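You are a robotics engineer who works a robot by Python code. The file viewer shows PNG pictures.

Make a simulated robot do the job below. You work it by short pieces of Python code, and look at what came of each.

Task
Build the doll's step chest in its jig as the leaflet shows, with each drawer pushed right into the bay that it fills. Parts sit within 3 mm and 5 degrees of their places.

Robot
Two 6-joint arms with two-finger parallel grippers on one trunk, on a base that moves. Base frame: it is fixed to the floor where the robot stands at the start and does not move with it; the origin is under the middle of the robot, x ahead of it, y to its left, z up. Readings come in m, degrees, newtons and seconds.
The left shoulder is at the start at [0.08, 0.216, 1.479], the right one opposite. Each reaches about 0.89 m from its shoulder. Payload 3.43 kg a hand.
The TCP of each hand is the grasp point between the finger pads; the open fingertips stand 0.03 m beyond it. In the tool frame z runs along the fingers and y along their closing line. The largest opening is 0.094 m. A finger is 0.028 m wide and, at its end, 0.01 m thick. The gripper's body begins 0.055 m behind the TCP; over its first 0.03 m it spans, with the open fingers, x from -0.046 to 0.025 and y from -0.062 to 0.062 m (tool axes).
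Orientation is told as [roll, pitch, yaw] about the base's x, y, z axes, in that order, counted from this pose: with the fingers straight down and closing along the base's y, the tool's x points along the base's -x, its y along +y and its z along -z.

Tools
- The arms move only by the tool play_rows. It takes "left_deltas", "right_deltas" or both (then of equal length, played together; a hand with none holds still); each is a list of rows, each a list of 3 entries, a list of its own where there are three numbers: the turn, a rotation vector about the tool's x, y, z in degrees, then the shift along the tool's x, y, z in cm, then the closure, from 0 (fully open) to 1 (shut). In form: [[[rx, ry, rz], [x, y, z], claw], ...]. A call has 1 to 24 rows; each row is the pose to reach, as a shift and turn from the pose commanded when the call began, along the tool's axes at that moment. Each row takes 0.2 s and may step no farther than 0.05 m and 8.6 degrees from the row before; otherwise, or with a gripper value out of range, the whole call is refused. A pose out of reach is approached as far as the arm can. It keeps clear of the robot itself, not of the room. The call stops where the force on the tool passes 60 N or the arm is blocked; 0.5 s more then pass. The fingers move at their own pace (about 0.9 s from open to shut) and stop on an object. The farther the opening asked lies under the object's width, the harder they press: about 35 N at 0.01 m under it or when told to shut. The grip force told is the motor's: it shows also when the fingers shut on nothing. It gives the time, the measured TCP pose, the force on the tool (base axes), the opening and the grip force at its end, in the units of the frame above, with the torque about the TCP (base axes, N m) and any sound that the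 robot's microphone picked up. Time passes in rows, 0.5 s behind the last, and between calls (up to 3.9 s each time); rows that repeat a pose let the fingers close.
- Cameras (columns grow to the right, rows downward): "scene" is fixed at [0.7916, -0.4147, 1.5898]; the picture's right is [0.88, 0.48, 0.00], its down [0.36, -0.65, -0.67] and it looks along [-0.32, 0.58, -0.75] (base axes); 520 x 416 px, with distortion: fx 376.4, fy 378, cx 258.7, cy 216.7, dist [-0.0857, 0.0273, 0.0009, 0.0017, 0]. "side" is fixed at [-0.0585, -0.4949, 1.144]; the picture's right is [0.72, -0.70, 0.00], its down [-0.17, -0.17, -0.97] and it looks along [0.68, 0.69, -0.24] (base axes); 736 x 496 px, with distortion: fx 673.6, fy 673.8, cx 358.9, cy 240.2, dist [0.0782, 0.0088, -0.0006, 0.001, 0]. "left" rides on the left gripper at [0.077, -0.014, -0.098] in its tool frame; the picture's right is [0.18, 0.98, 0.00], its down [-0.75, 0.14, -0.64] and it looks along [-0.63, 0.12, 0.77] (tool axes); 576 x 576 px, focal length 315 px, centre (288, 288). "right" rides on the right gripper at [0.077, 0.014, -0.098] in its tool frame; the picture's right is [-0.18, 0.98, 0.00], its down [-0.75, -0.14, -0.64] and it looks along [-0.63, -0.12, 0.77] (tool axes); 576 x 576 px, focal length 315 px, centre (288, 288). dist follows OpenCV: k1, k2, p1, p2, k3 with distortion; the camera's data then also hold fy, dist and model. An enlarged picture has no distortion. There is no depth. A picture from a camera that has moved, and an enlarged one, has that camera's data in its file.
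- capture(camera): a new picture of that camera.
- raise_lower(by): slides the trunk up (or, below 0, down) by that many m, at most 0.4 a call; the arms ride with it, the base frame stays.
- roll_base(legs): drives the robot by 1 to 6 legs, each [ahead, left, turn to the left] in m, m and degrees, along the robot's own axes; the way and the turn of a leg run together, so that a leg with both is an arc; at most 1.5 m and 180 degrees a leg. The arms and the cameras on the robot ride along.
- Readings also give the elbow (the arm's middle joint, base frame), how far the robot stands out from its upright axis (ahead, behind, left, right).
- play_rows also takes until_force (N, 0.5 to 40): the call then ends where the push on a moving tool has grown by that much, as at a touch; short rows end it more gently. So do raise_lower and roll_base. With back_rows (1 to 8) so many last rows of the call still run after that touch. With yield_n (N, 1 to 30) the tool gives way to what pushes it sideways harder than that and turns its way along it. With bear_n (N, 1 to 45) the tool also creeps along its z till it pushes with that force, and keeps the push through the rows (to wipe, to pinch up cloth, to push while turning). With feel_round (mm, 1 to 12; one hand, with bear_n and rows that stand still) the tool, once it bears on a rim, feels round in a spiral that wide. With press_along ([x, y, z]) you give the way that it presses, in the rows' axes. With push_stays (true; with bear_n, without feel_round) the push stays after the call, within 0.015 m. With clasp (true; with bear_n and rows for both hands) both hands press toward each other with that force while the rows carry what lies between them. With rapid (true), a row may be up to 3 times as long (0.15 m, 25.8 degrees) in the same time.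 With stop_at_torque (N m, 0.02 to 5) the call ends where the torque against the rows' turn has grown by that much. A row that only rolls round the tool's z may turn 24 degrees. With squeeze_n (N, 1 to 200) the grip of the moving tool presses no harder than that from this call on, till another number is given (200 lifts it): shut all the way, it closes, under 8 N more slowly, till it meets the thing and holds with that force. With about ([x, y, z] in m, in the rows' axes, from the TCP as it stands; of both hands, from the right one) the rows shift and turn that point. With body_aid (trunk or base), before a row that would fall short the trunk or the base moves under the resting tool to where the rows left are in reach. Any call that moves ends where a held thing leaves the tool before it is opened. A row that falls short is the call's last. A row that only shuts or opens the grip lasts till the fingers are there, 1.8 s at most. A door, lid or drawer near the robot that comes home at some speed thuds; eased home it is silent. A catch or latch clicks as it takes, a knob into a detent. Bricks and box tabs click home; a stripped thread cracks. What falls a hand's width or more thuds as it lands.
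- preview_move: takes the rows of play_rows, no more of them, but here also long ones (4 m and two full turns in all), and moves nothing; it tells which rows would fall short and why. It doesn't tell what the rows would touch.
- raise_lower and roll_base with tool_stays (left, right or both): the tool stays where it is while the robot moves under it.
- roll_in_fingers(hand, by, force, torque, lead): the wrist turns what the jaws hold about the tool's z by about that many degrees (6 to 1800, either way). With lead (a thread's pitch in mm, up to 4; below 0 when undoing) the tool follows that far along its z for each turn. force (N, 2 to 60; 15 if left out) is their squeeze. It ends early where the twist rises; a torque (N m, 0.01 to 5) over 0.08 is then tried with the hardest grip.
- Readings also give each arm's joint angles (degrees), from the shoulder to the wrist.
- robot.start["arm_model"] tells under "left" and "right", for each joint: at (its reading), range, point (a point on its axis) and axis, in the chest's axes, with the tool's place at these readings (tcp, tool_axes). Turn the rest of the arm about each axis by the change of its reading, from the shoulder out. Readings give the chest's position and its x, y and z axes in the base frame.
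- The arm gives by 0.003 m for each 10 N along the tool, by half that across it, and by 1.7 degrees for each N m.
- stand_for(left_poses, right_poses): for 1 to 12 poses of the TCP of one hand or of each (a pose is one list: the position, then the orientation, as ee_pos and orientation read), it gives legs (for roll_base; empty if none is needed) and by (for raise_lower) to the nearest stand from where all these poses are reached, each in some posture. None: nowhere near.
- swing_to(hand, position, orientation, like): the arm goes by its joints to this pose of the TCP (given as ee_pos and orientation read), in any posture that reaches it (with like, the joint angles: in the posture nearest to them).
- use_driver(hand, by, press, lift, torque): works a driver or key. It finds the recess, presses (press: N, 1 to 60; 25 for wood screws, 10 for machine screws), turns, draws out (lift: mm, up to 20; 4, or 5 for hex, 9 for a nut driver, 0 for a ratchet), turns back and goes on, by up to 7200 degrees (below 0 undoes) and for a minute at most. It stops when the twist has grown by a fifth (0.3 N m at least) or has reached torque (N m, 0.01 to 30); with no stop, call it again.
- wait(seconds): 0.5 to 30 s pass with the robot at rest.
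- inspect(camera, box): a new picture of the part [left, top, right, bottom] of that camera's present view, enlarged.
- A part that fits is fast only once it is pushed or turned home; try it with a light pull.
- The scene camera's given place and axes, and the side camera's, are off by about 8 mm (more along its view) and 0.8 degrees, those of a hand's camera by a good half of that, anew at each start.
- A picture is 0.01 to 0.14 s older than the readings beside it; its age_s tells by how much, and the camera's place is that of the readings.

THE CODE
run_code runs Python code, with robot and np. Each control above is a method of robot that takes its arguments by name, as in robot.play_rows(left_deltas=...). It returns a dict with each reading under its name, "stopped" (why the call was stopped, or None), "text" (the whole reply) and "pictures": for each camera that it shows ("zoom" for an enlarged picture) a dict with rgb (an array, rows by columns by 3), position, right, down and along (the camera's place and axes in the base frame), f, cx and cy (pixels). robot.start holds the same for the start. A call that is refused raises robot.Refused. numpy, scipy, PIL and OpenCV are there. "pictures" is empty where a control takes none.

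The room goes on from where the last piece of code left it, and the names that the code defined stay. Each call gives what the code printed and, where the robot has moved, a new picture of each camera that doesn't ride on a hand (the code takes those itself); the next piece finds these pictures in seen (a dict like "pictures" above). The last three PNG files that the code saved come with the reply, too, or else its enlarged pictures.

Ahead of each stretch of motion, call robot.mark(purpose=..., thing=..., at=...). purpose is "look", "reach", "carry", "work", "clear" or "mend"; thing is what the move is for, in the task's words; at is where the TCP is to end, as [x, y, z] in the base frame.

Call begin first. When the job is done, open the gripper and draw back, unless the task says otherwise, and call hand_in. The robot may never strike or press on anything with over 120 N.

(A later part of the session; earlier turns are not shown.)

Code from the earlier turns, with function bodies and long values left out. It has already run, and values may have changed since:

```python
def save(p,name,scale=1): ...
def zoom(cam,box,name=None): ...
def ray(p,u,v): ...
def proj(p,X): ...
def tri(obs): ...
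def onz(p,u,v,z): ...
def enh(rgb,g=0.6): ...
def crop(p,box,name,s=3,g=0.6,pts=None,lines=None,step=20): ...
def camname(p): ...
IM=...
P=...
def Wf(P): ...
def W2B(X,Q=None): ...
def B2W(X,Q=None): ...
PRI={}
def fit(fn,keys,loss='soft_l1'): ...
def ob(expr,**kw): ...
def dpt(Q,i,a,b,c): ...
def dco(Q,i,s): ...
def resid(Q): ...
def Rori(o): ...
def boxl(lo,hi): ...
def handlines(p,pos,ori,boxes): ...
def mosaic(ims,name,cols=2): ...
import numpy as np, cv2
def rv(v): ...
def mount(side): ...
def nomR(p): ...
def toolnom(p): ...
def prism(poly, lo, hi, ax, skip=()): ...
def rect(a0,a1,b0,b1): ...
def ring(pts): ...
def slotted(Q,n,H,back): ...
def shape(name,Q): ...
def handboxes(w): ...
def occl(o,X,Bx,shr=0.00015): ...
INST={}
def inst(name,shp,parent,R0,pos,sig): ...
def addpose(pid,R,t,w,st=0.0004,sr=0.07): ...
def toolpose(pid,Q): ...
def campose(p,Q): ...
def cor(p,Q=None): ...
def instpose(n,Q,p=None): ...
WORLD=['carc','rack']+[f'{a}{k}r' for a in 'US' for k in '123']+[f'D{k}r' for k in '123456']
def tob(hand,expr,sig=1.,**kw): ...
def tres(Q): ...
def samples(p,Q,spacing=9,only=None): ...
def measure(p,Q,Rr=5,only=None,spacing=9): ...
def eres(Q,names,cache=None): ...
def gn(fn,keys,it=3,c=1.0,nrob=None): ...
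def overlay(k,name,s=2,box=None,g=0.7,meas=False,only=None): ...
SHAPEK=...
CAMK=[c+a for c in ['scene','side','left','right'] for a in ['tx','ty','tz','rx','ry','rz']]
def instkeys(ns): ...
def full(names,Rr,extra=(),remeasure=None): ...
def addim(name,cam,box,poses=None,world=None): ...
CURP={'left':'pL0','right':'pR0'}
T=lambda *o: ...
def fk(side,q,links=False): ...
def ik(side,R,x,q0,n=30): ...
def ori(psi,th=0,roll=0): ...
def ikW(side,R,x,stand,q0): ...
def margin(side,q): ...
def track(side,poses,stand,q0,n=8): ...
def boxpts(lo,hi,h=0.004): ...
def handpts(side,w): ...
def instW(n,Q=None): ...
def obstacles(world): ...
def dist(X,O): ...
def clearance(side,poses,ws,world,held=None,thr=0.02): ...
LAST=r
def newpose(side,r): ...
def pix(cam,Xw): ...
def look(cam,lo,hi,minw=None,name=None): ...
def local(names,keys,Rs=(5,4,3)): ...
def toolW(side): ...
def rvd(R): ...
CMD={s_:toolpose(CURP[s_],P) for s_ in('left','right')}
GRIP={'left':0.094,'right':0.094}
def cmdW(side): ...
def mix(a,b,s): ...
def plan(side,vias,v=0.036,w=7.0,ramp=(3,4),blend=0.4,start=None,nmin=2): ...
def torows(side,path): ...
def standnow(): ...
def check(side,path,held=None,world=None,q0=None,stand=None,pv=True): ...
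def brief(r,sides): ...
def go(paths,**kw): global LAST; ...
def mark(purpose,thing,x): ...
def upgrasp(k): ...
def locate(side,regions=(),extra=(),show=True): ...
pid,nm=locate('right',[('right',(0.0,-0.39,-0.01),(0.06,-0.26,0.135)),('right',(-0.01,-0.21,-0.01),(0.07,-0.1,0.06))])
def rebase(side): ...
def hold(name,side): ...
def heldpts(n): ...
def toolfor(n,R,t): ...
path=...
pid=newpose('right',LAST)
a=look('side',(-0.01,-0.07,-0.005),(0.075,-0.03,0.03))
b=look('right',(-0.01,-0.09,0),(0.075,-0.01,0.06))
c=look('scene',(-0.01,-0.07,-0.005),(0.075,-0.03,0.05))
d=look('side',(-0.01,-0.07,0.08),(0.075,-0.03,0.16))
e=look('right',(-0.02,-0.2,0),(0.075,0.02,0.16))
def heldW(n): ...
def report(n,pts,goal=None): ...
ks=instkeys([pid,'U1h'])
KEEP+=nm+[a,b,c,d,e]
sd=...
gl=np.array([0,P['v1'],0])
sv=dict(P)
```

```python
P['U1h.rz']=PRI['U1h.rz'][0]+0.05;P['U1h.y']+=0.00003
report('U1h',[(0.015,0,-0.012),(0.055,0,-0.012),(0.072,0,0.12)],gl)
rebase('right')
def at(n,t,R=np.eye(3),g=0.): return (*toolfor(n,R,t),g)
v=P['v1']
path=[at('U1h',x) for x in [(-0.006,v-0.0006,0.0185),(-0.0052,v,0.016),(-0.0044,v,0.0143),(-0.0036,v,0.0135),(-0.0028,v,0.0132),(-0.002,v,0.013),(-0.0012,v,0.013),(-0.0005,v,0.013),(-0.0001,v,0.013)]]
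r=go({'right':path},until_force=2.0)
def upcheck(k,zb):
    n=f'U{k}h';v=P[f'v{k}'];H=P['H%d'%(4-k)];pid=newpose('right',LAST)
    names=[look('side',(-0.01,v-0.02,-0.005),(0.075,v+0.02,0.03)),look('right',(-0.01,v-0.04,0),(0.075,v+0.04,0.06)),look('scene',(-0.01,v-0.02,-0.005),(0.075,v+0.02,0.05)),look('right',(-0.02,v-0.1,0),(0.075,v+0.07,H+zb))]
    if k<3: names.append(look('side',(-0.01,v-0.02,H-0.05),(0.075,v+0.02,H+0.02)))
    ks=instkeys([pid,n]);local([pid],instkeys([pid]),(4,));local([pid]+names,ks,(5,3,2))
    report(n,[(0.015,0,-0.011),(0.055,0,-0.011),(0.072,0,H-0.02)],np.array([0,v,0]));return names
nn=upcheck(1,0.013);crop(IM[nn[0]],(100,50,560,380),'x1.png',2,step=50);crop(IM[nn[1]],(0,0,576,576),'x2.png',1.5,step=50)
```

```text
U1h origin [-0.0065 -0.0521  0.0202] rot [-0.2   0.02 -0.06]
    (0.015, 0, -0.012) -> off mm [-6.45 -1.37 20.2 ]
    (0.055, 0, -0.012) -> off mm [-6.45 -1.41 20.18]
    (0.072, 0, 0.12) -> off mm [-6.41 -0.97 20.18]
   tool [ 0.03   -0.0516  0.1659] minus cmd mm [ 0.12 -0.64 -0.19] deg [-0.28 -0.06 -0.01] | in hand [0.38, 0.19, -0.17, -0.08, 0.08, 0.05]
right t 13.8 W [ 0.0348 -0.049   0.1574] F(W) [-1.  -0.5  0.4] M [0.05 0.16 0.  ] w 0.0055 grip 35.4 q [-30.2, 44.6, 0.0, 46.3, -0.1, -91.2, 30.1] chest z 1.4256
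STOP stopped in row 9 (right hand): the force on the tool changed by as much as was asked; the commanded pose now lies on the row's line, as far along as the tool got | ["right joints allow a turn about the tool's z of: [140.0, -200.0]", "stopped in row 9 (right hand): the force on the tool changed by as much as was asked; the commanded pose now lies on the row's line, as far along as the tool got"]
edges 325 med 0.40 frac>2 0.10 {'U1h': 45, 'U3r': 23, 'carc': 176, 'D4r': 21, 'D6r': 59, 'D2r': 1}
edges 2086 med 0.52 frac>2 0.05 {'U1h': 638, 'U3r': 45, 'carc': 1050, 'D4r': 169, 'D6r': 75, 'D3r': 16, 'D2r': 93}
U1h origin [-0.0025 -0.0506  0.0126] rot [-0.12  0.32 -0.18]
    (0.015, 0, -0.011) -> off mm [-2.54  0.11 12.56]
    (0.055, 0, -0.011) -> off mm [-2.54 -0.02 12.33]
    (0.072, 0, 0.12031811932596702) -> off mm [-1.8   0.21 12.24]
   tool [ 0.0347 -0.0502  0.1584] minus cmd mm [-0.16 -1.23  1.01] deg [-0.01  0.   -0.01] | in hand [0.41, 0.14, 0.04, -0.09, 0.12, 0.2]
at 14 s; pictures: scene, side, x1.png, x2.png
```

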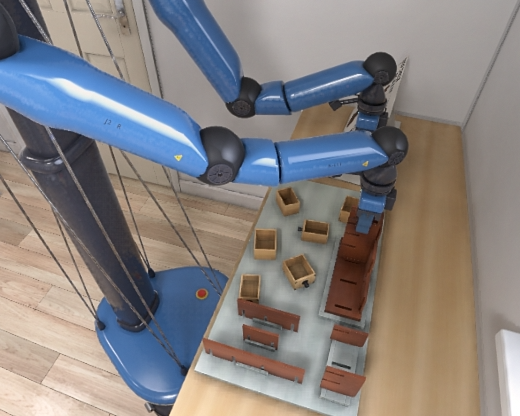

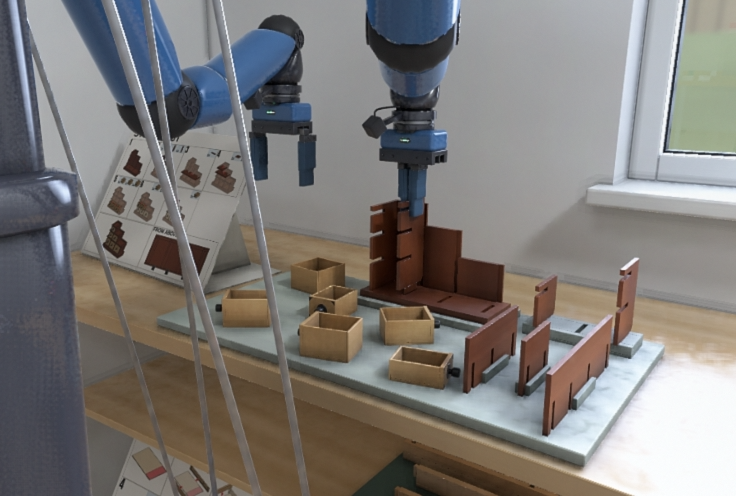

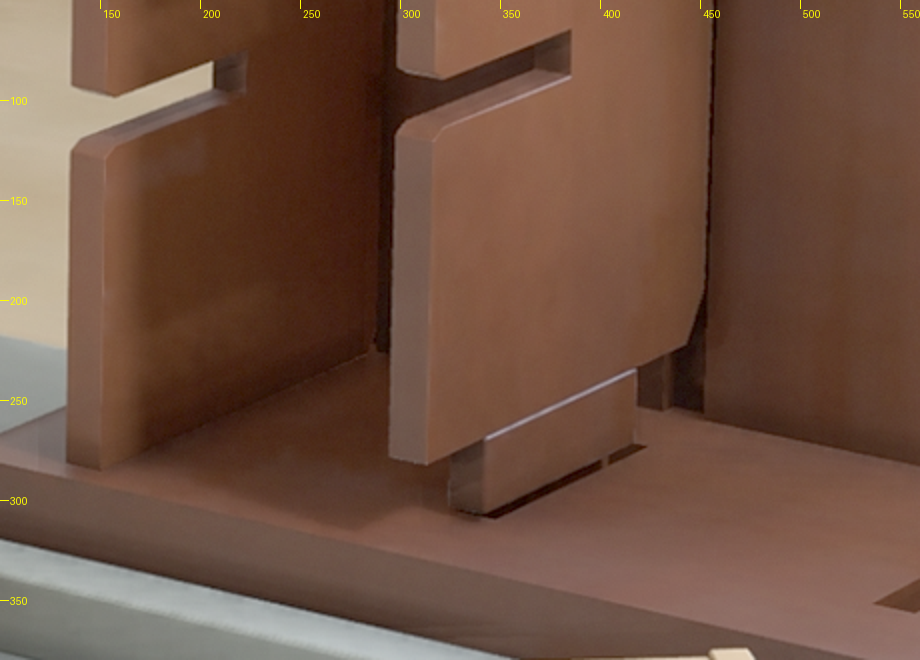

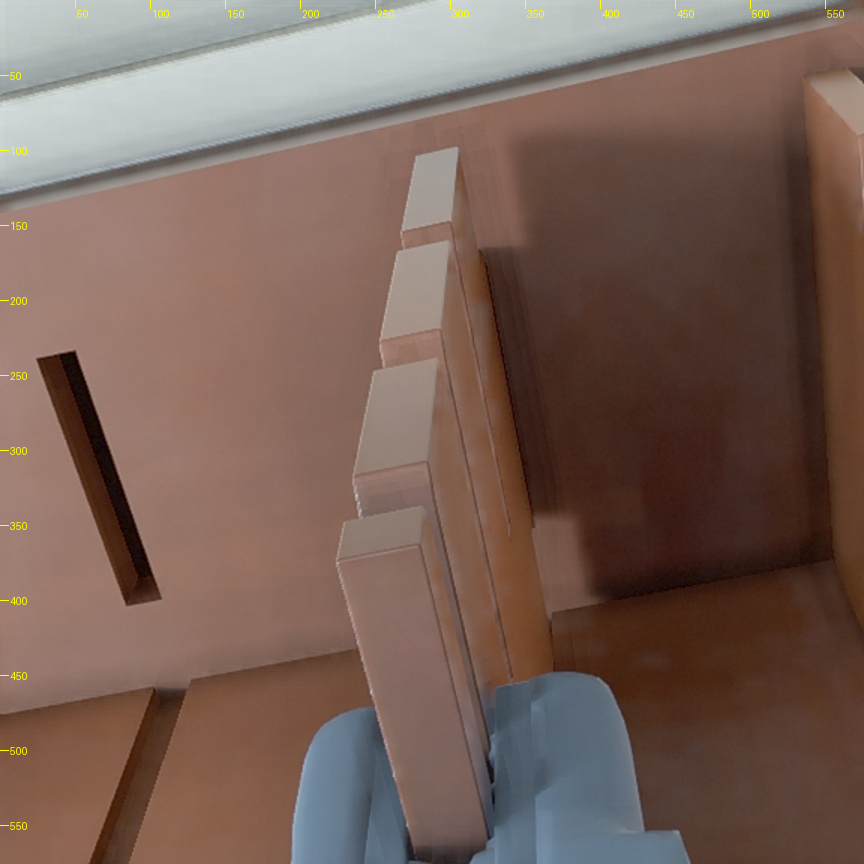

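```python
def freecarc(name):
    old=[n for n in WORLD if n.startswith('carc')][0];x=instW(old)[1]
    inst(name,'carc','W',instW(old)[0],x,[.0005,.0005,.0001,.02,.1,.15]);WORLD[WORLD.index(old)]=name;return name
pid=CURP['right'];cn=freecarc('carc1')
for k in [pid]+nn: IM[k]['world']=list(WORLD)
ks=instkeys([pid,'U1h',cn])
local([pid]+nn,ks,(4,3,2,2));report('U1h',[(0.015,0,-0.011),(0.055,0,-0.011),(0.072,0,0.01),(0.072,0,0.12)],gl);report(cn,[(0.07,-0.05,0),(0.07,-0.05,0.14)])
for k in nn:
    print(k,{n:round(float(np.median(np.abs(eres(P,[k])))),2) for n in ['all']})
overlay(nn[0],'x1.png',3,(150,100,480,350));overlay(nn[1],'x2.png',1.5);overlay(nn[2],'x3.png',2)
```

```text
edges 2503 med 0.26 frac>2 0.01 {'U1h': 654, 'U3r': 59, 'D4r': 174, 'carc1': 1427, 'D6r': 79, 'D3r': 16, 'D2r': 94}
U1h origin [-0.0023 -0.0506  0.0126] rot [-0.14  0.33 -0.19]
    (0.015, 0, -0.011) -> off mm [-2.34  0.19 12.52]
    (0.055, 0, -0.011) -> off mm [-2.34  0.06 12.29]
    (0.072, 0, 0.01) -> off mm [-2.22  0.05 12.19]
    (0.072, 0, 0.12) -> off mm [-1.58  0.32 12.19]
   tool [ 0.0349 -0.0501  0.1585] minus cmd mm [ 0.07 -1.12  1.09] deg [-0.04 -0.03 -0.01] | in hand [0.51, 0.16, 0.13, -0.1, 0.16, 0.2]
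carc1 origin [0.0006 0.0001 0.0003] rot [ 0.    0.24 -0.14]
    (0.07, -0.05, 0) -> off mm [ 0.47 -0.05  0.05]
    (0.07, -0.05, 0.14) -> off mm [ 1.06 -0.06  0.05]
side17 {'all': 0.19}
right18 {'all': 0.32}
scene19 {'all': 0.35}
right20 {'all': 0.31}
side21 {'all': 0.22}
at 14 s; pictures: x1.png, x2.png, x3.png
```

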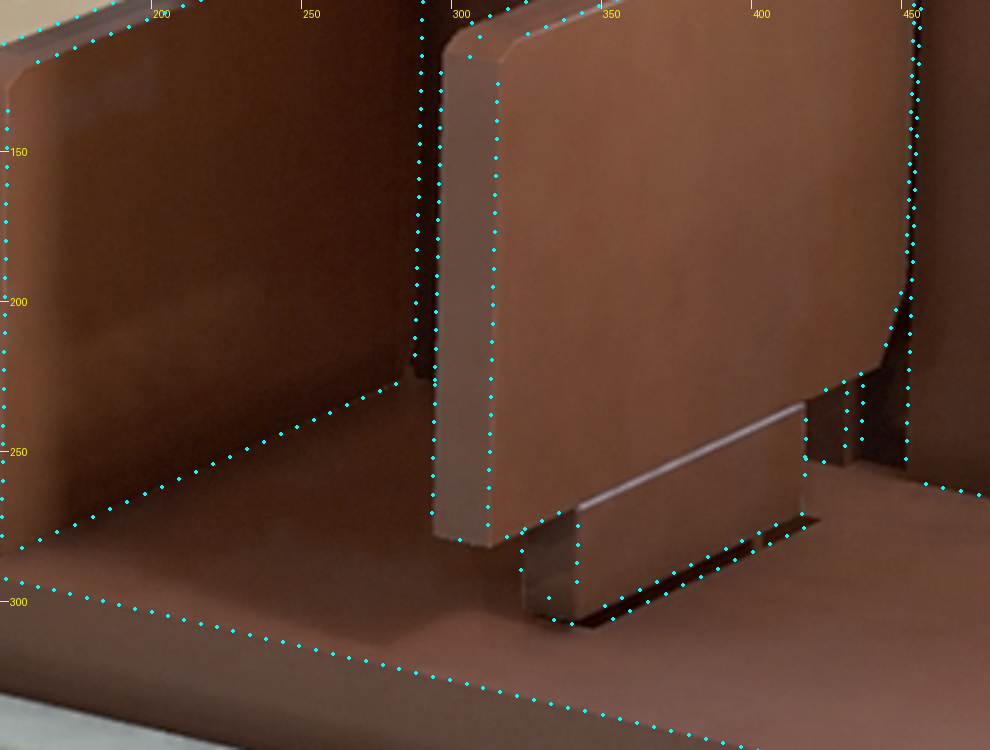

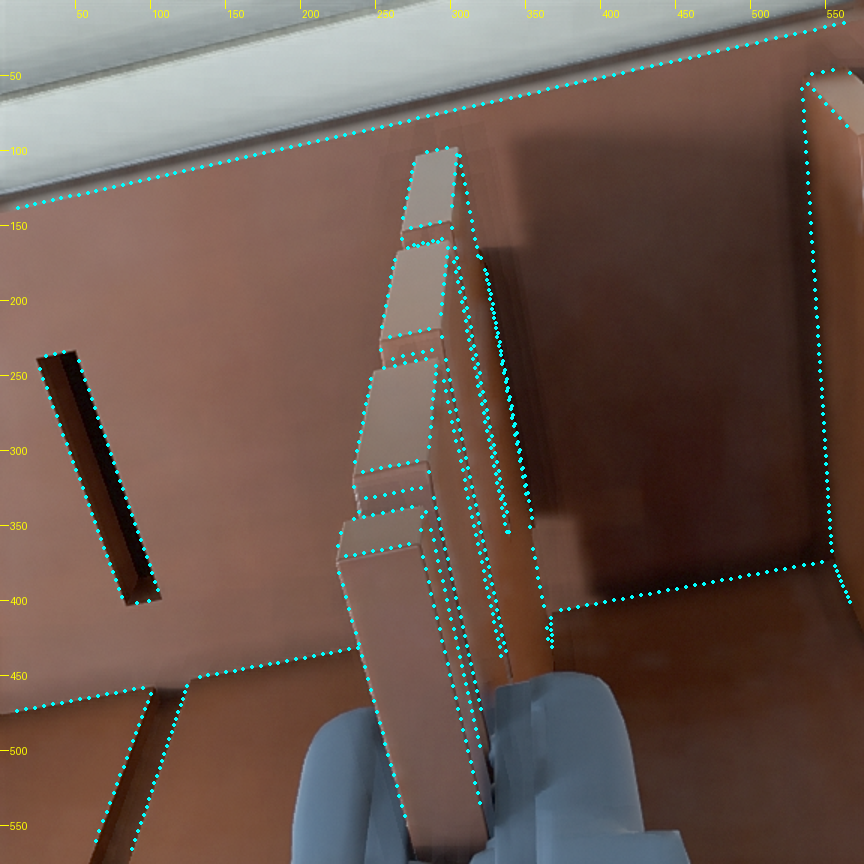

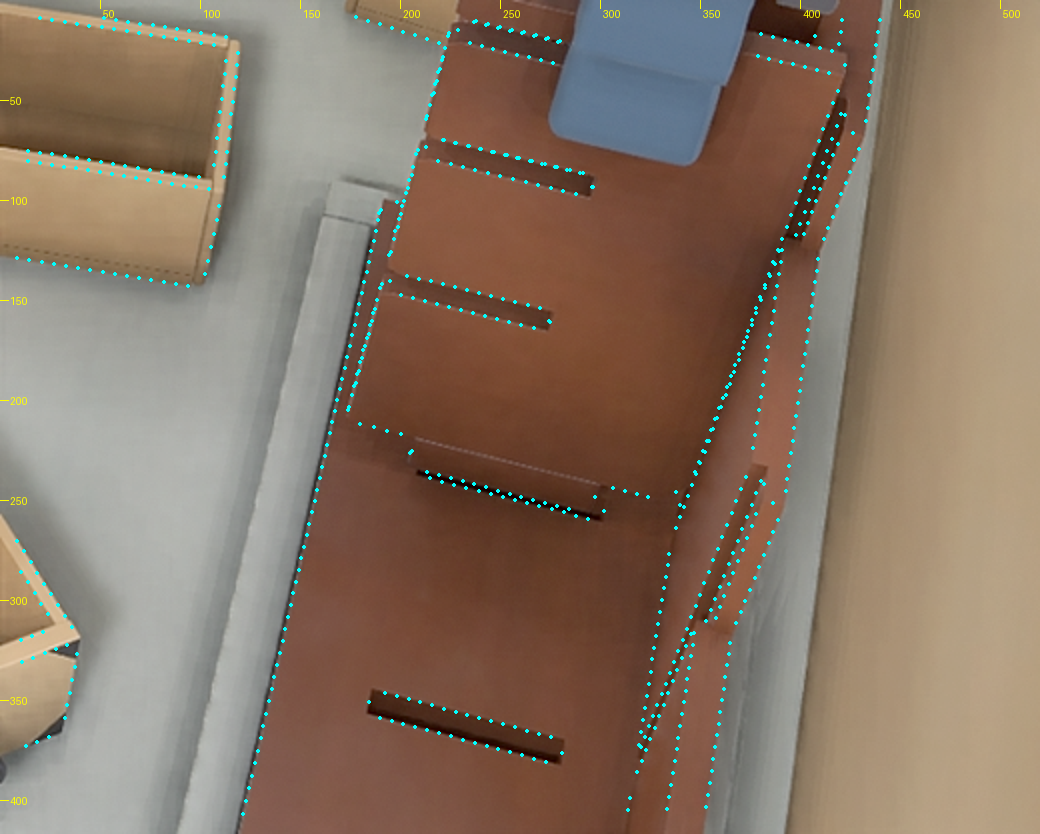

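```python
import re
def go(paths,**kw):
    global LAST
    n=max(len(p) for p in paths.values());paths={s_:list(p)+[p[-1]]*(n-len(p)) for s_,p in paths.items()};k=-(-n//24);step=-(-n//k)
    for i in range(0,n,step):
        st={s_:(*cmdW(s_),GRIP[s_]) for s_ in paths}
        r=robot.play_rows(**{s_+'_deltas':torows(s_,p[i:i+step]) for s_,p in paths.items()},**kw);LAST=r;Rw,o=Wf(P)
        for s_,p in paths.items():
            seg=[st[s_]]+p[i:i+step];R,x,g=seg[-1]
            m=re.search(r'in row (\d+)',r['stopped'] or '')
            if m:
                j=int(m.group(1));R,x,g=seg[j];d=x-seg[j-1][1]
                if np.linalg.norm(d)>1e-6: d/=np.linalg.norm(d);x=x+d*min(0,(B2W(r[s_+'_ee_pos'])-x)@d)
            elif r['stopped']: R,x=Rw.T@Rori(r[s_+'_orientation']),B2W(r[s_+'_ee_pos'])
            GRIP[s_]=g;CMD[s_]=(Rw@R,Rw@x+o)
        brief(r,paths)
        if r['stopped']: break
    return r
def brief(r,sides):
    for s_ in sides:
        Rw,o=Wf(P);print(s_,'t',r['clock'],'W',B2W(r[s_+'_ee_pos']).round(4),'F(W)',(np.array(r[s_+'_ft_force'])@Rw).round(1),'M',(np.array(r[s_+'_moment'])@Rw).round(2),'w',r[s_+'_width'],'grip',r[s_+'_finger_force'],'q',r[s_+'_joint angles'],'chest z',r['chest position'][2])
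    ex=[l for l in r['text'].split('\n') if not l.startswith(('left_','right_','clock','trunk travel','robot x','stands out','chest ','right joints allow','left joints allow'))]
    if ex or r['stopped']: print('NOTE',ex or r['stopped'])
Rw,o=Wf(P);R9,x9,_=path[-1];x9=np.array([0.0354,x9[1],x9[2]]);CMD['right']=(Rw@R9,Rw@x9+o)
def nudge(side,dx,drot=(0,0,0),about=None,base=None):
    R,x=base or cmdW(side);Q_=rv(drot);c=x if about is None else np.array(about);return (Q_@R,Q_@(x-c)+c+np.array(dx),GRIP[side])
mark('mend','tall upright',toolfor('U1h',np.eye(3),(0,P['v1'],0))[1])
pp=[nudge('right',(-0.001,0,0)),nudge('right',(-0.0018,-0.00025,0.0004),(0.12,0,0),(0.035,v,0.08)),nudge('right',(-0.0018,-0.00025,0.0004),(0.12,0,0),(0.035,v,0.08))]
r=go({'right':pp})
NC=[1]
def CARC(): return [n for n in WORLD if n.startswith('carc')][0]
def relrep(n,pts,goal):
    R,t=heldW(n) if INST[n]['parent']!='W' else instW(n);Rc,tc=instW(CARC());R,t=Rc.T@R,Rc.T@(t-tc);print(n,'in carcass: rot',rvd(R).round(2),' '.join(str((((R@np.array(p_)+t)-np.array(p_)-goal)*1000).round(2)) for p_ in pts))
def status(side,n):
    Rc,tc=instW(CARC());print('carcass',(tc*1000).round(2),rvd(Rc).round(2))
    R,x=toolW(side);Rc,xc=cmdW(side);print('tool',x.round(4),'minus cmd mm',((x-xc)*1000).round(2),'deg',rvd(R@Rc.T).round(2),'| in hand',[round((P[k]-PRI[k][0])*(1 if '.r' in k else 1000),2) for k in instkeys([n])])
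def upcheck(k,zb):
    n=f'U{k}h';v=P[f'v{k}'];H=P['H%d'%(4-k)];NC[0]+=1;cn=freecarc(f'carc{NC[0]}');PRI[cn+'.ry']=(PRI[cn+'.ry'][0],0.3);PRI[cn+'.z']=(PRI[cn+'.z'][0],0.0003);pid=newpose('right',LAST)
    names=[look('side',(-0.01,v-0.02,-0.005),(0.075,v+0.02,0.03)),look('right',(-0.01,v-0.04,0),(0.075,v+0.04,0.06)),look('scene',(-0.01,v-0.02,-0.005),(0.075,v+0.02,0.05)),look('right',(-0.02,v-0.1,0),(0.075,v+0.07,H+zb)),look('side',(-0.01,-0.07,0.08),(0.075,-0.03,0.16))]
    ks=instkeys([pid,n,cn]);local([pid],instkeys([pid]),(4,));local([pid]+names,ks,(5,3,2,2))
    relrep(n,[(0.015,0,-0.011),(0.055,0,-0.011),(0.072,0,0.01),(0.072,0,H-0.02)],np.array([0,v,0]));status('right',n);return names
nn=upcheck(1,0.013)
```

```text
right t 14.9 W [ 0.0332 -0.0493  0.1582] F(W) [-0.1  0.9 -0.6] M [-0.01  0.01  0.01] w 0.0055 grip 35.4 q [-30.2, 43.9, 0.0, 47.8, 0.2, -91.6, 30.1] chest z 1.4255
edges 349 med 0.38 frac>2 0.06 {'U1h': 45, 'U3r': 27, 'carc2': 197, 'D4r': 24, 'D6r': 53, 'D2r': 3}
edges 2533 med 0.25 frac>2 0.01 {'U1h': 657, 'U3r': 57, 'carc2': 1458, 'D4r': 171, 'D6r': 79, 'D3r': 16, 'D2r': 95}
U1h in carcass: rot [ 0.26  0.19 -0.04] [-3.82  1.38 12.39] [-3.82  1.35 12.26] [-3.75  1.24 12.2 ] [-3.39  0.75 12.2 ]
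carcass [ 0.41  0.17 -0.  ] [ 0.   -0.02 -0.14]
tool [ 0.0333 -0.0499  0.1588] minus cmd mm [-0.27  1.31 -0.32] deg [ 0.14  0.14 -0.06] | in hand [0.42, 0.11, 0.57, -0.08, 0.11, 0.17]
at 15 s; pictures: scene, side, 091_zoom.png, 092_zoom.png, 093_zoom.png
```

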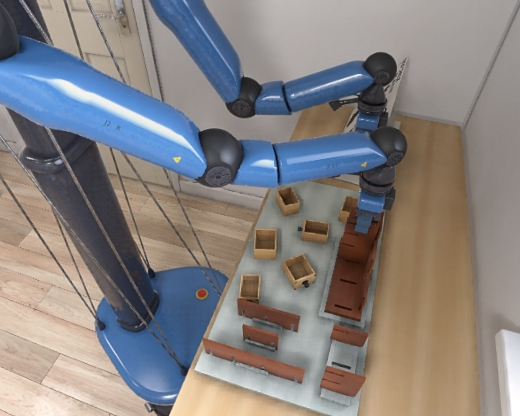

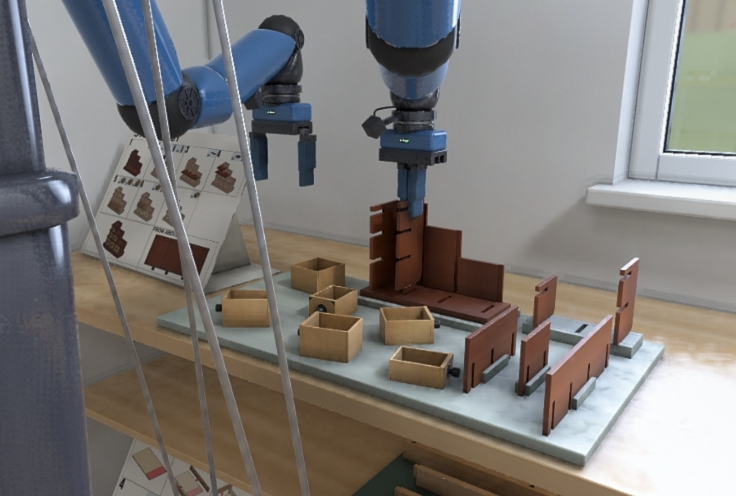

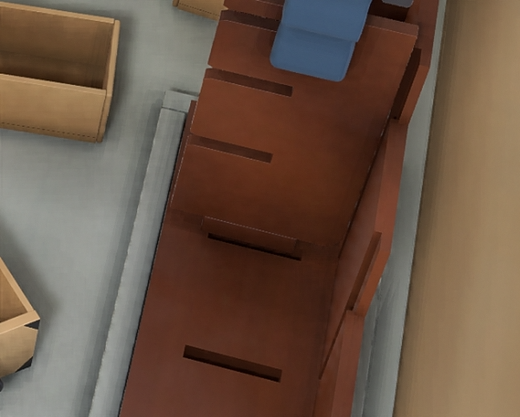

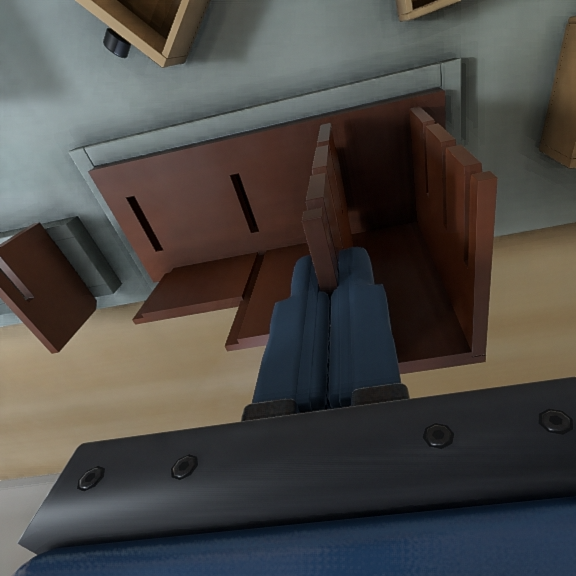

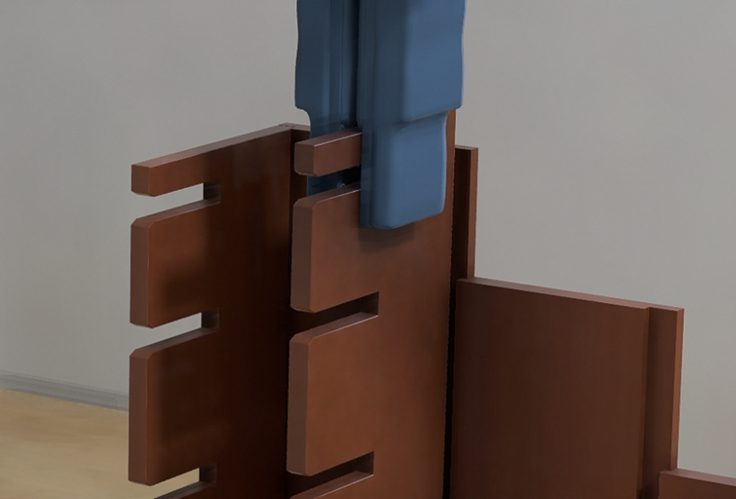

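```python
def atc(n,t,R=np.eye(3),g=0.):
    Rc,tc=instW(CARC());return (*toolfor(n,Rc@R,Rc@np.array(t)+tc),g)
rebase('right')
r=go({'right':[atc('U1h',(-0.0036,v+0.0004,0.0128)),atc('U1h',(-0.0035,v,0.013))]})
nn=upcheck(1,0.013)
```

```text
right t 15.4 W [ 0.0333 -0.0503  0.1592] F(W) [ 0.2  0.7 -0.6] M [ 0.02 -0.    0.01] w 0.0055 grip 35.1 q [-30.3, 43.8, 0.0, 48.1, -0.3, -92.0, 30.2] chest z 1.4255
edges 353 med 0.33 frac>2 0.06 {'U1h': 47, 'U3r': 24, 'carc3': 197, 'D4r': 26, 'D6r': 57, 'D2r': 2}
edges 2602 med 0.25 frac>2 0.01 {'U1h': 665, 'U3r': 69, 'carc3': 1502, 'D4r': 173, 'D6r': 82, 'D3r': 17, 'D2r': 94}
U1h in carcass: rot [-0.25  0.16 -0.01] [-4.17 -0.74 13.41] [-4.17 -0.75 13.3 ] [-4.11 -0.66 13.25] [-3.79 -0.18 13.25]
carcass [ 0.43  0.21 -0.01] [ 0.01 -0.02 -0.13]
tool [ 0.033  -0.0507  0.1592] minus cmd mm [-0.16 -0.14 -0.28] deg [-0.26  0.12 -0.05] | in hand [0.56, 0.22, -0.07, -0.09, 0.15, 0.12]
at 15 s; pictures: scene, side, 099_zoom.png, 100_zoom.png, 101_zoom.png
```

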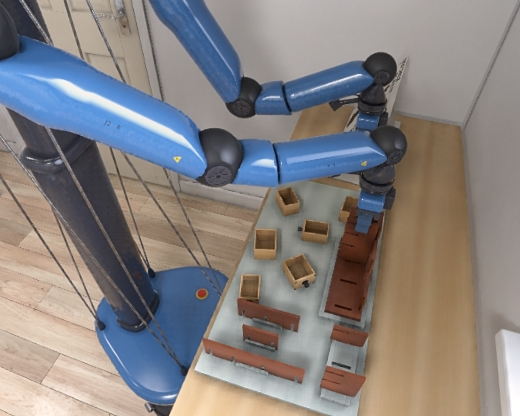

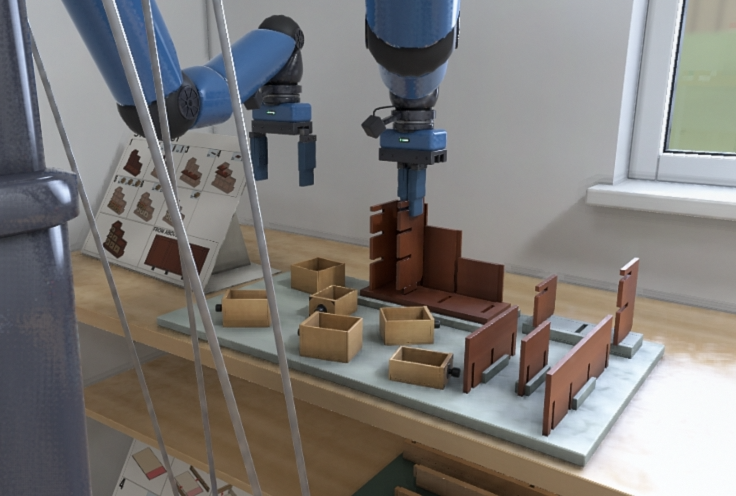

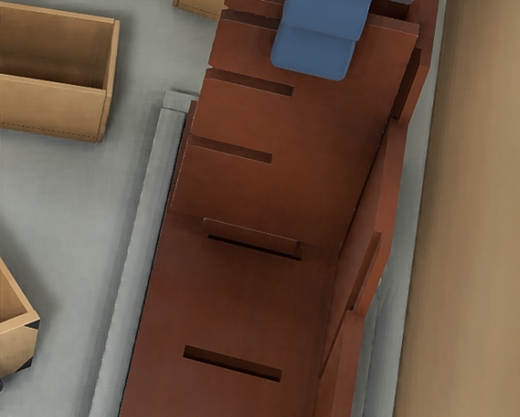

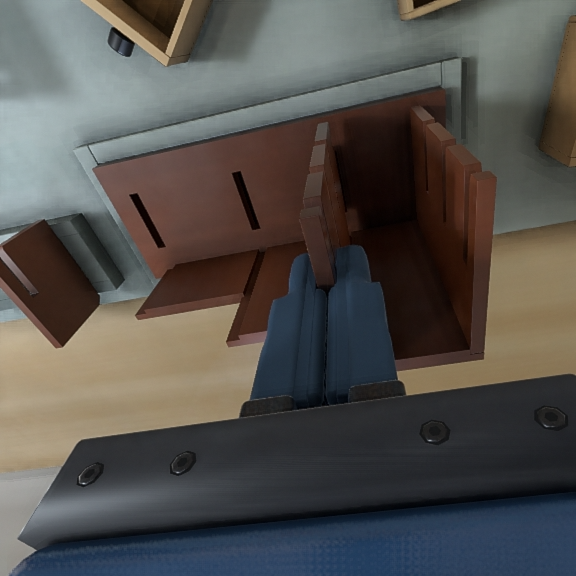

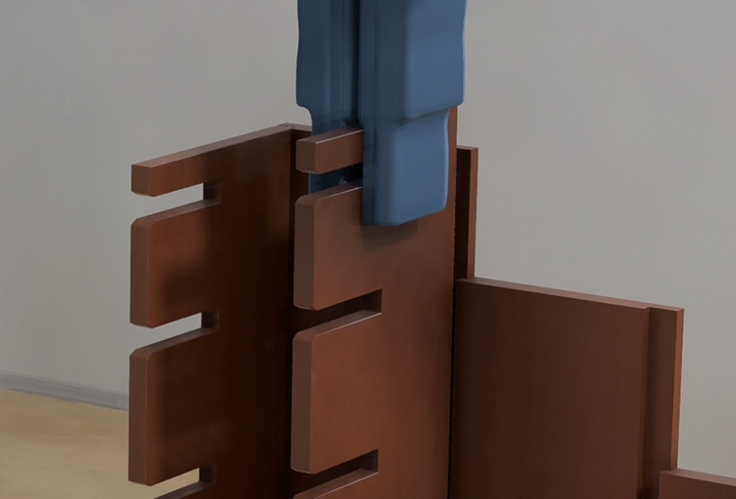

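```python
rebase('right')
def uppose(k,pitch,urear,dv,zsh,zp,roll=0.):
    # point of the rear edge at upright height zp goes to (urear, v+dv, zsh+zp)
    R=rv([0,pitch,0])@rv([roll,0,0]);pt=np.array([P['du'],0,zp]);return atc(f'U{k}h',np.array([urear,P[f'v{k}']+dv,zsh+zp])-R@pt,R)
seq=[(0.8,0.0684,-0.0006),(2.0,0.0688,-0.0009),(3,0.0692,-0.0009),(3,0.0692,-0.0004),(3,0.0692,0.0001),(3,0.0693,0.0003),(2.7,0.0699,0.0003),(2.3,0.0705,0.0003),(1.8,0.0710,0.0003),(1.3,0.0714,0.0003),(0.8,0.0717,0.0002),(0.35,0.0719,0.0002),(0,0.072,0.0001)]
path=[uppose(1,p_,u_,d_,0.013,0.092,0.08) for p_,u_,d_ in seq]
mark('carry','tall upright',atc('U1h',(0,v,0))[1])
r=go({'right':path},until_force=3.5)
nn=upcheck(1,0.013);crop(IM[nn[0]],(100,50,560,380),'x1.png',2,step=50)
```

```text
right t 18.3 W [ 0.0379 -0.0522  0.1581] F(W) [ 0.1 -0.3  0.4] M [ 0.03  0.01 -0.01] w 0.0055 grip 35.2 q [-30.1, 43.9, 0.0, 47.8, -0.2, -91.3, 30.0] chest z 1.4255
edges 323 med 0.35 frac>2 0.10 {'U1h': 48, 'U3r': 24, 'D4r': 16, 'D6r': 48, 'carc4': 187}
edges 2478 med 0.26 frac>2 0.00 {'U1h': 596, 'U3r': 52, 'D4r': 170, 'D6r': 73, 'D3r': 15, 'carc4': 1483, 'D2r': 89}
U1h in carcass: rot [ 0.15 -0.16 -0.02] [ 0.05 -0.18 13.51] [ 0.05 -0.19 13.62] [-0.01 -0.25 13.66] [-0.31 -0.53 13.66]
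carcass [ 0.41  0.15 -0.  ] [ 0.01 -0.03 -0.12]
tool [ 0.0362 -0.0511  0.1594] minus cmd mm [-0.31 -0.54  0.53] deg [ 0.03 -0.25  0.01] | in hand [0.71, 0.2, -0.17, -0.12, 0.24, 0.14]
at 18 s; pictures: scene, side, x1.png
```

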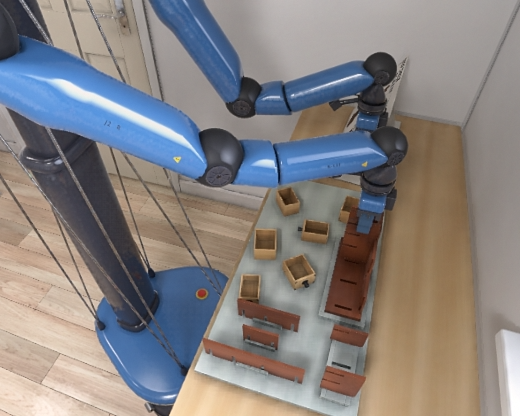

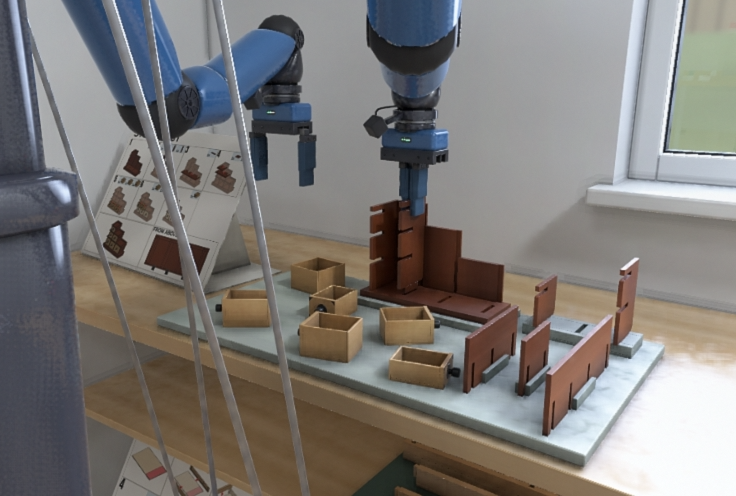

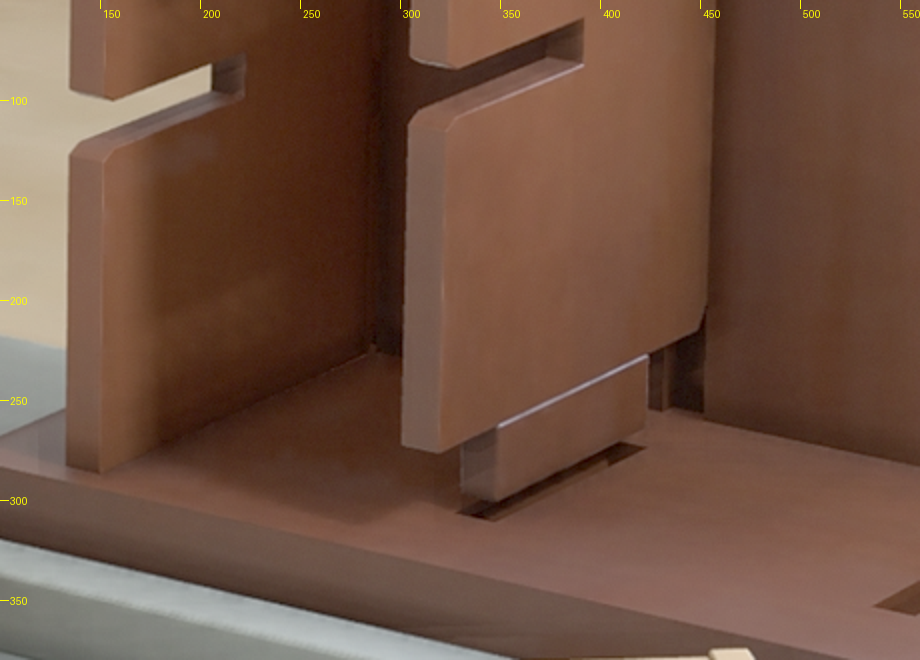

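```python
mark('work','tall upright',atc('U1h',(0,v,0))[1])
path=[nudge('right',(0,0,-z)) for z in [0.001,0.0022,0.0034,0.0048,0.0065,0.0083,0.010,0.0115,0.0127,0.0137,0.0146,0.0153]]
r=go({'right':path},until_force=8)
nn=upcheck(1,0.0);crop(IM[nn[0]],(100,50,560,380),'x1.png',2,step=50)
```

```text
right t 20.9 W [ 0.0378 -0.0506  0.1456] F(W) [ 0.  -0.9  4.8] M [-0.03  0.13  0.04] w 0.0055 grip 34.8 q [-30.1, 45.0, 0.0, 43.4, -0.2, -88.2, 30.0] chest z 1.4256
edges 317 med 0.33 frac>2 0.08 {'U1h': 42, 'U3r': 14, 'D4r': 17, 'D6r': 43, 'carc5': 201}
edges 2422 med 0.26 frac>2 0.00 {'U1h': 572, 'U3r': 34, 'D4r': 166, 'D6r': 67, 'D3r': 16, 'carc5': 1476, 'D2r': 91}
U1h in carcass: rot [ 0.01 -0.06 -0.03] [ 0.   -0.22  0.11] [ 0.   -0.25  0.15] [-0.02 -0.26  0.17] [-0.13 -0.28  0.17]
carcass [ 0.39  0.15 -0.  ] [ 0.   -0.01 -0.11]
tool [ 0.0365 -0.0508  0.1462] minus cmd mm [ 0.02 -0.19  2.58] deg [-0.07 -0.05  0.01] | in hand [0.56, 0.1, 0.06, -0.09, 0.15, 0.14]
at 21 s; pictures: scene, side, x1.png
```

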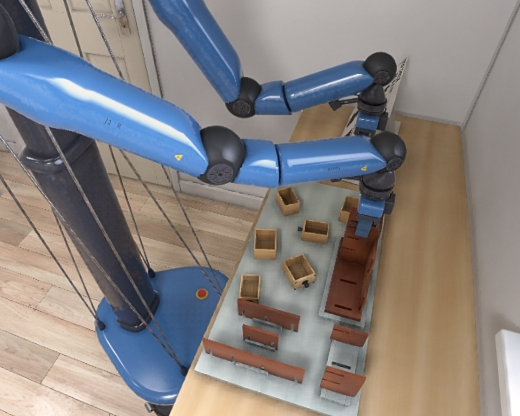

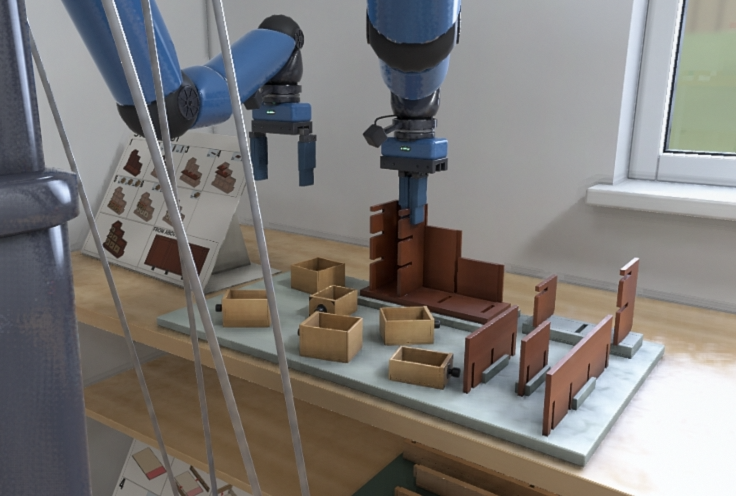

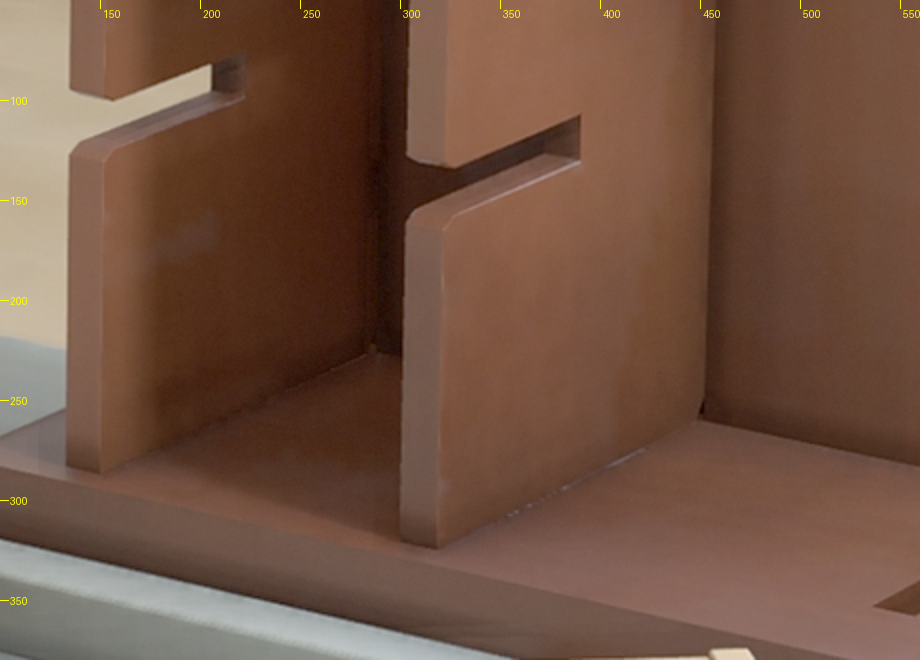

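```python
def placed(name,t,sig=(.0004,.0003,.0003,.15,.15,.2)):
    Rc,tc=instW(CARC());inst(name+'p',name,'W',Rc,Rc@np.array(t)+tc,list(sig));WORLD.remove(name+'h');WORLD.append(name+'p')
R,x=cmdW('right');xa=x+[0,0,0.002]
placed('U1',(0,P['v1'],0))
g=upgrasp(2)
p1=[(R,x+[0,0,0.001],0.026),(R,xa,0.026),(R,xa,0.026)]
p2=plan('right',[(ori(0),xa+[0,0,0.045],0.026),(ori(0),(0.05,-0.3,0.17),0.028),(ori(0),g+[0,0,0.042],0.028),(ori(0),g,0.028)],start=p1[-1],v=0.034,blend=[0.35,0.4,0.4],ramp=(3,5))
q=check('right',p1+p2,pv=False)
mark('clear','tall upright',xa+[0,0,0.045]);r=go({'right':p1+p2[:3]})
mark('reach','middle upright',g);r=go({'right':p2[3:]})
pid,nm=locate('right',[('right',(0.0,-0.39,-0.01),(0.08,-0.26,0.1))])
print(instW('U2r')[1],g)
```

```text
rows 19 q_end [  3.  31.   0.  60.   0. -92.  -3.] margin 11.0 err 0.0000 maxdq 7
clear {('fing', 'U1p'): (9.9, 1), ('fing', 'U2r'): (10.9, 18)}
right t 22.7 W [ 0.0372 -0.0731  0.1878] F(W) [-0.1  0.7  0.8] M [-0.02  0.   -0.03] w 0.0263 grip 0.1 q [-28.1, 41.8, 0.0, 57.1, -0.1, -98.7, 28.0] chest z 1.4247
right t 25.8 W [ 0.0563 -0.3768  0.106 ] F(W) [ 0.7 -0.  -0.1] M [-0.02 -0.01  0.  ] w 0.0274 grip 0.2 q [2.9, 31.2, 0.0, 60.8, 0.1, -91.6, -3.1] chest z 1.4247
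edges 131 med 0.20 frac>2 0.05 {'carc5': 9, 'U2r': 57, 'U3r': 65}
edges 343 med 0.24 frac>2 0.02 {'carc5': 25, 'U2r': 153, 'U3r': 165}
tool [ 0.0563 -0.3766  0.1051] minus cmd mm [ 0.37  0.15 -0.39] deg [ 0.12 -0.31  0.15] | vision-reading [-0.63, 0.29, -0.28, 0.02, -0.02, 0.02]
[ 0.02   -0.3768 -0.006 ] [ 0.056  -0.3768  0.1055]
at 26 s; pictures: scene, side, 122_zoom.png
```

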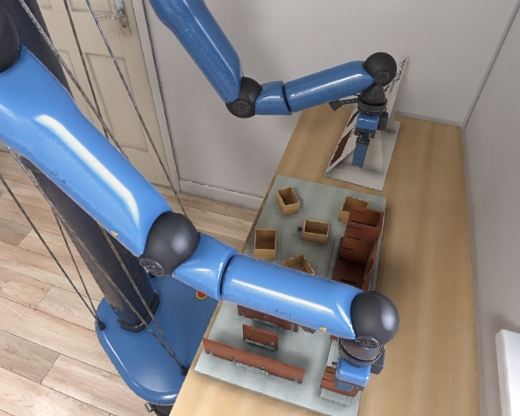

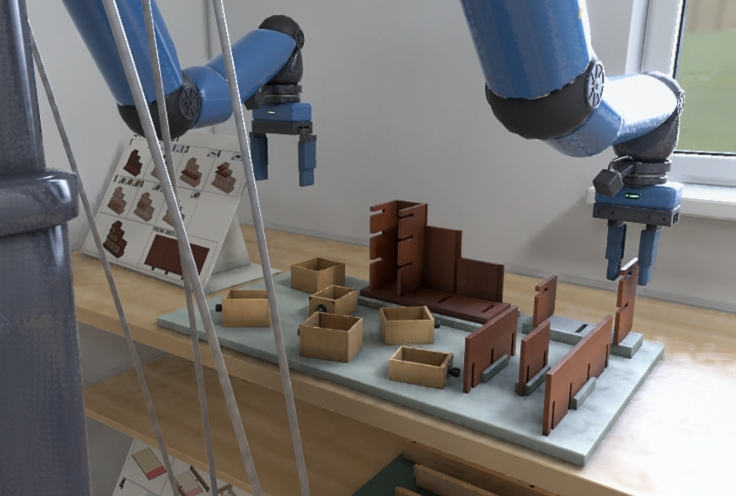

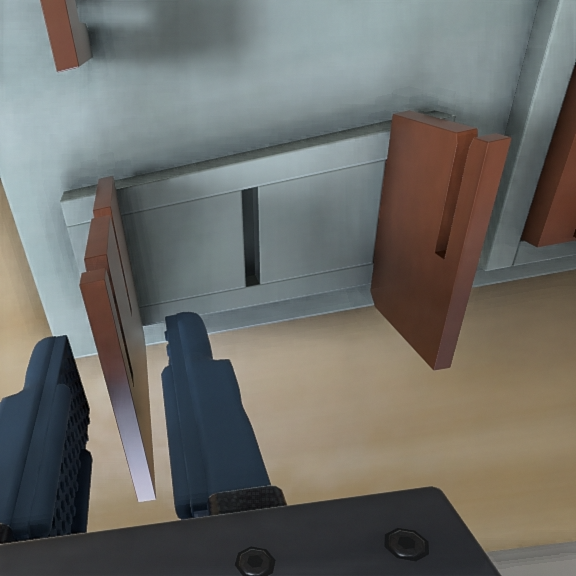

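```python
def rebase(side,f=1.0,fr=None):
    R,t=toolpose(CURP[side],P);Rc,tc=CMD[side];CMD[side]=(rv(rvd(R@Rc.T)*(f if fr is None else fr))@Rc,tc+f*(t-tc))
def hold(name,side,Rt,xt,sig=(.001,.0005,.001,.3,1,.3)):
    R,t=instW(name+'r');inst(name+'h',name,side,Rt.T@R,Rt.T@(t-xt),list(sig));WORLD.remove(name+'r');WORLD.append(name+'h')
rebase('right',0.7)
r=go({'right':[(ori(0),g,0.0)]*4});hold('U2','right',ori(0),g)
v=P['v2'];hv=atc('U2h',(-0.0045,v-0.004,0.068))
path=plan('right',[(ori(0),g+[0,0,0.088],0),(ori(0),(0.026,-0.2,g[2]+0.088),0),hv],v=0.03,blend=[0.3,0.45],ramp=(4,5))
check('right',path,held=heldpts('U2h'),pv=False)
print(r['right_width'])
```

```text
right t 26.6 W [ 0.056  -0.3777  0.1043] F(W) [ 0.   0.7 -0.2] M [-0.04 -0.01  0.  ] w 0.0052 grip 35.1 q [2.7, 31.6, 0.0, 60.0, -0.1, -91.8, -2.9] chest z 1.4247
rows 15 q_end [ -24.   37.    0.   65.   -0. -102.   24.] margin 6.3 err 0.0000 maxdq 5
clear {('held', 'rack'): (-5.4, 0), ('held', 'carc5'): (4.8, 14), ('held', 'mat'): (10.6, 0)}
0.0052
at 27 s; pictures: scene, side
```

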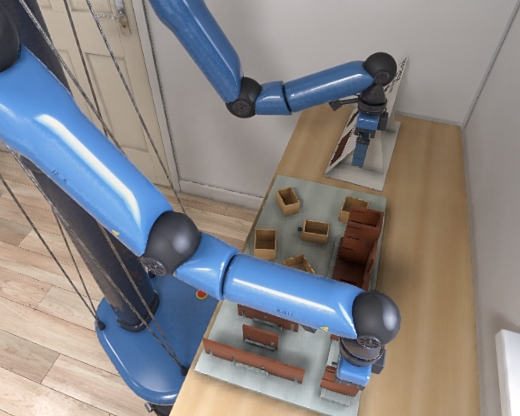

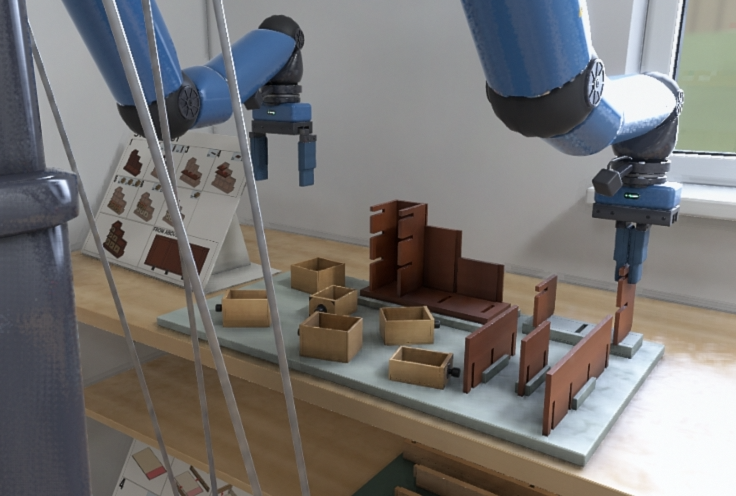

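```python
mark('carry','middle upright',atc('U2h',(0,v,0))[1]);r=go({'right':path})
def upcheck(k,zb,free=True):
    n=f'U{k}h';v=P[f'v{k}'];H=P['H%d'%(4-k)];pid=newpose('right',LAST)
    names=[look('side',(-0.01,v-0.02,zb-0.015),(0.075,v+0.02,zb+0.04)),look('right',(-0.01,v-0.04,0),(0.075,v+0.04,zb+0.05)),look('scene',(-0.01,v-0.02,zb-0.015),(0.075,v+0.02,zb+0.05)),look('right',(-0.02,v-0.1,0),(0.075,v+0.1,H+zb)),look('side',(-0.01,-0.09,0.08),(0.075,-0.03,0.16))]
    ks=instkeys([pid,n]);local([pid],instkeys([pid]),(4,));local([pid]+names,ks,(5,3))
    if free:
        NC[0]+=1;cn=freecarc(f'carc{NC[0]}')
        for k_ in [pid]+names: IM[k_]['world']=list(WORLD)
        local([pid]+names,ks+instkeys([cn]+[w for w in WORLD if w[0] in 'US' and w[-1]=='p']),(3,2))
    relrep(n,[(0.015,0,-0.011),(0.055,0,-0.011),(0.072,0,0.01),(0.072,0,H-0.02)],np.array([0,v,0]));status('right',n);return names
nn=upcheck(2,0.068);relrep('U1p',[(0,0,0),(0,0,0.14)],np.array([0,P['v1'],0]));overlay(nn[0],'x1.png',1.5)
```

```text
right t 30.1 W [ 0.0323 -0.1199  0.1776] F(W) [ 0.4  0.  -0.2] M [ 0.02 -0.   -0.02] w 0.0052 grip 35.2 q [-24.3, 36.3, 0.0, 65.3, 0.0, -101.7, 24.1] chest z 1.4247
edges 340 med 0.33 frac>2 0.10 {'U3r': 30, 'U2h': 37, 'U1p': 63, 'D4r': 9, 'S2r': 16, 'D6r': 7, 'carc5': 178}
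edges 2620 med 0.33 frac>2 0.03 {'U3r': 65, 'U2h': 589, 'U1p': 454, 'D4r': 38, 'S2r': 53, 'D6r': 18, 'carc5': 1363, 'D2r': 40}
edges 2539 med 0.22 frac>2 0.01 {'U3r': 64, 'U2h': 550, 'U1p': 435, 'D4r': 36, 'S2r': 44, 'D6r': 17, 'D2r': 34, 'carc6': 1359}
U2h in carcass: rot [-0.06  0.06  0.13] [-5.94 -5.   68.15] [-5.94 -4.91 68.11] [-5.92 -4.85 68.09] [-5.84 -4.76 68.09]
carcass [0.37 0.11 0.02] [ 0.01  0.01 -0.06]
tool [ 0.0307 -0.1193  0.1792] minus cmd mm [-0.93 -0.72 -0.37] deg [-0.05  0.12  0.21] | in hand [0.15, -0.11, -0.47, 0.0, -0.04, 0.03]
U1p in carcass: rot [ 0.04 -0.02 -0.13] [ 0.12 -0.09 -0.01] [ 0.07 -0.18 -0.01]
at 30 s; pictures: scene, side, x1.png
```

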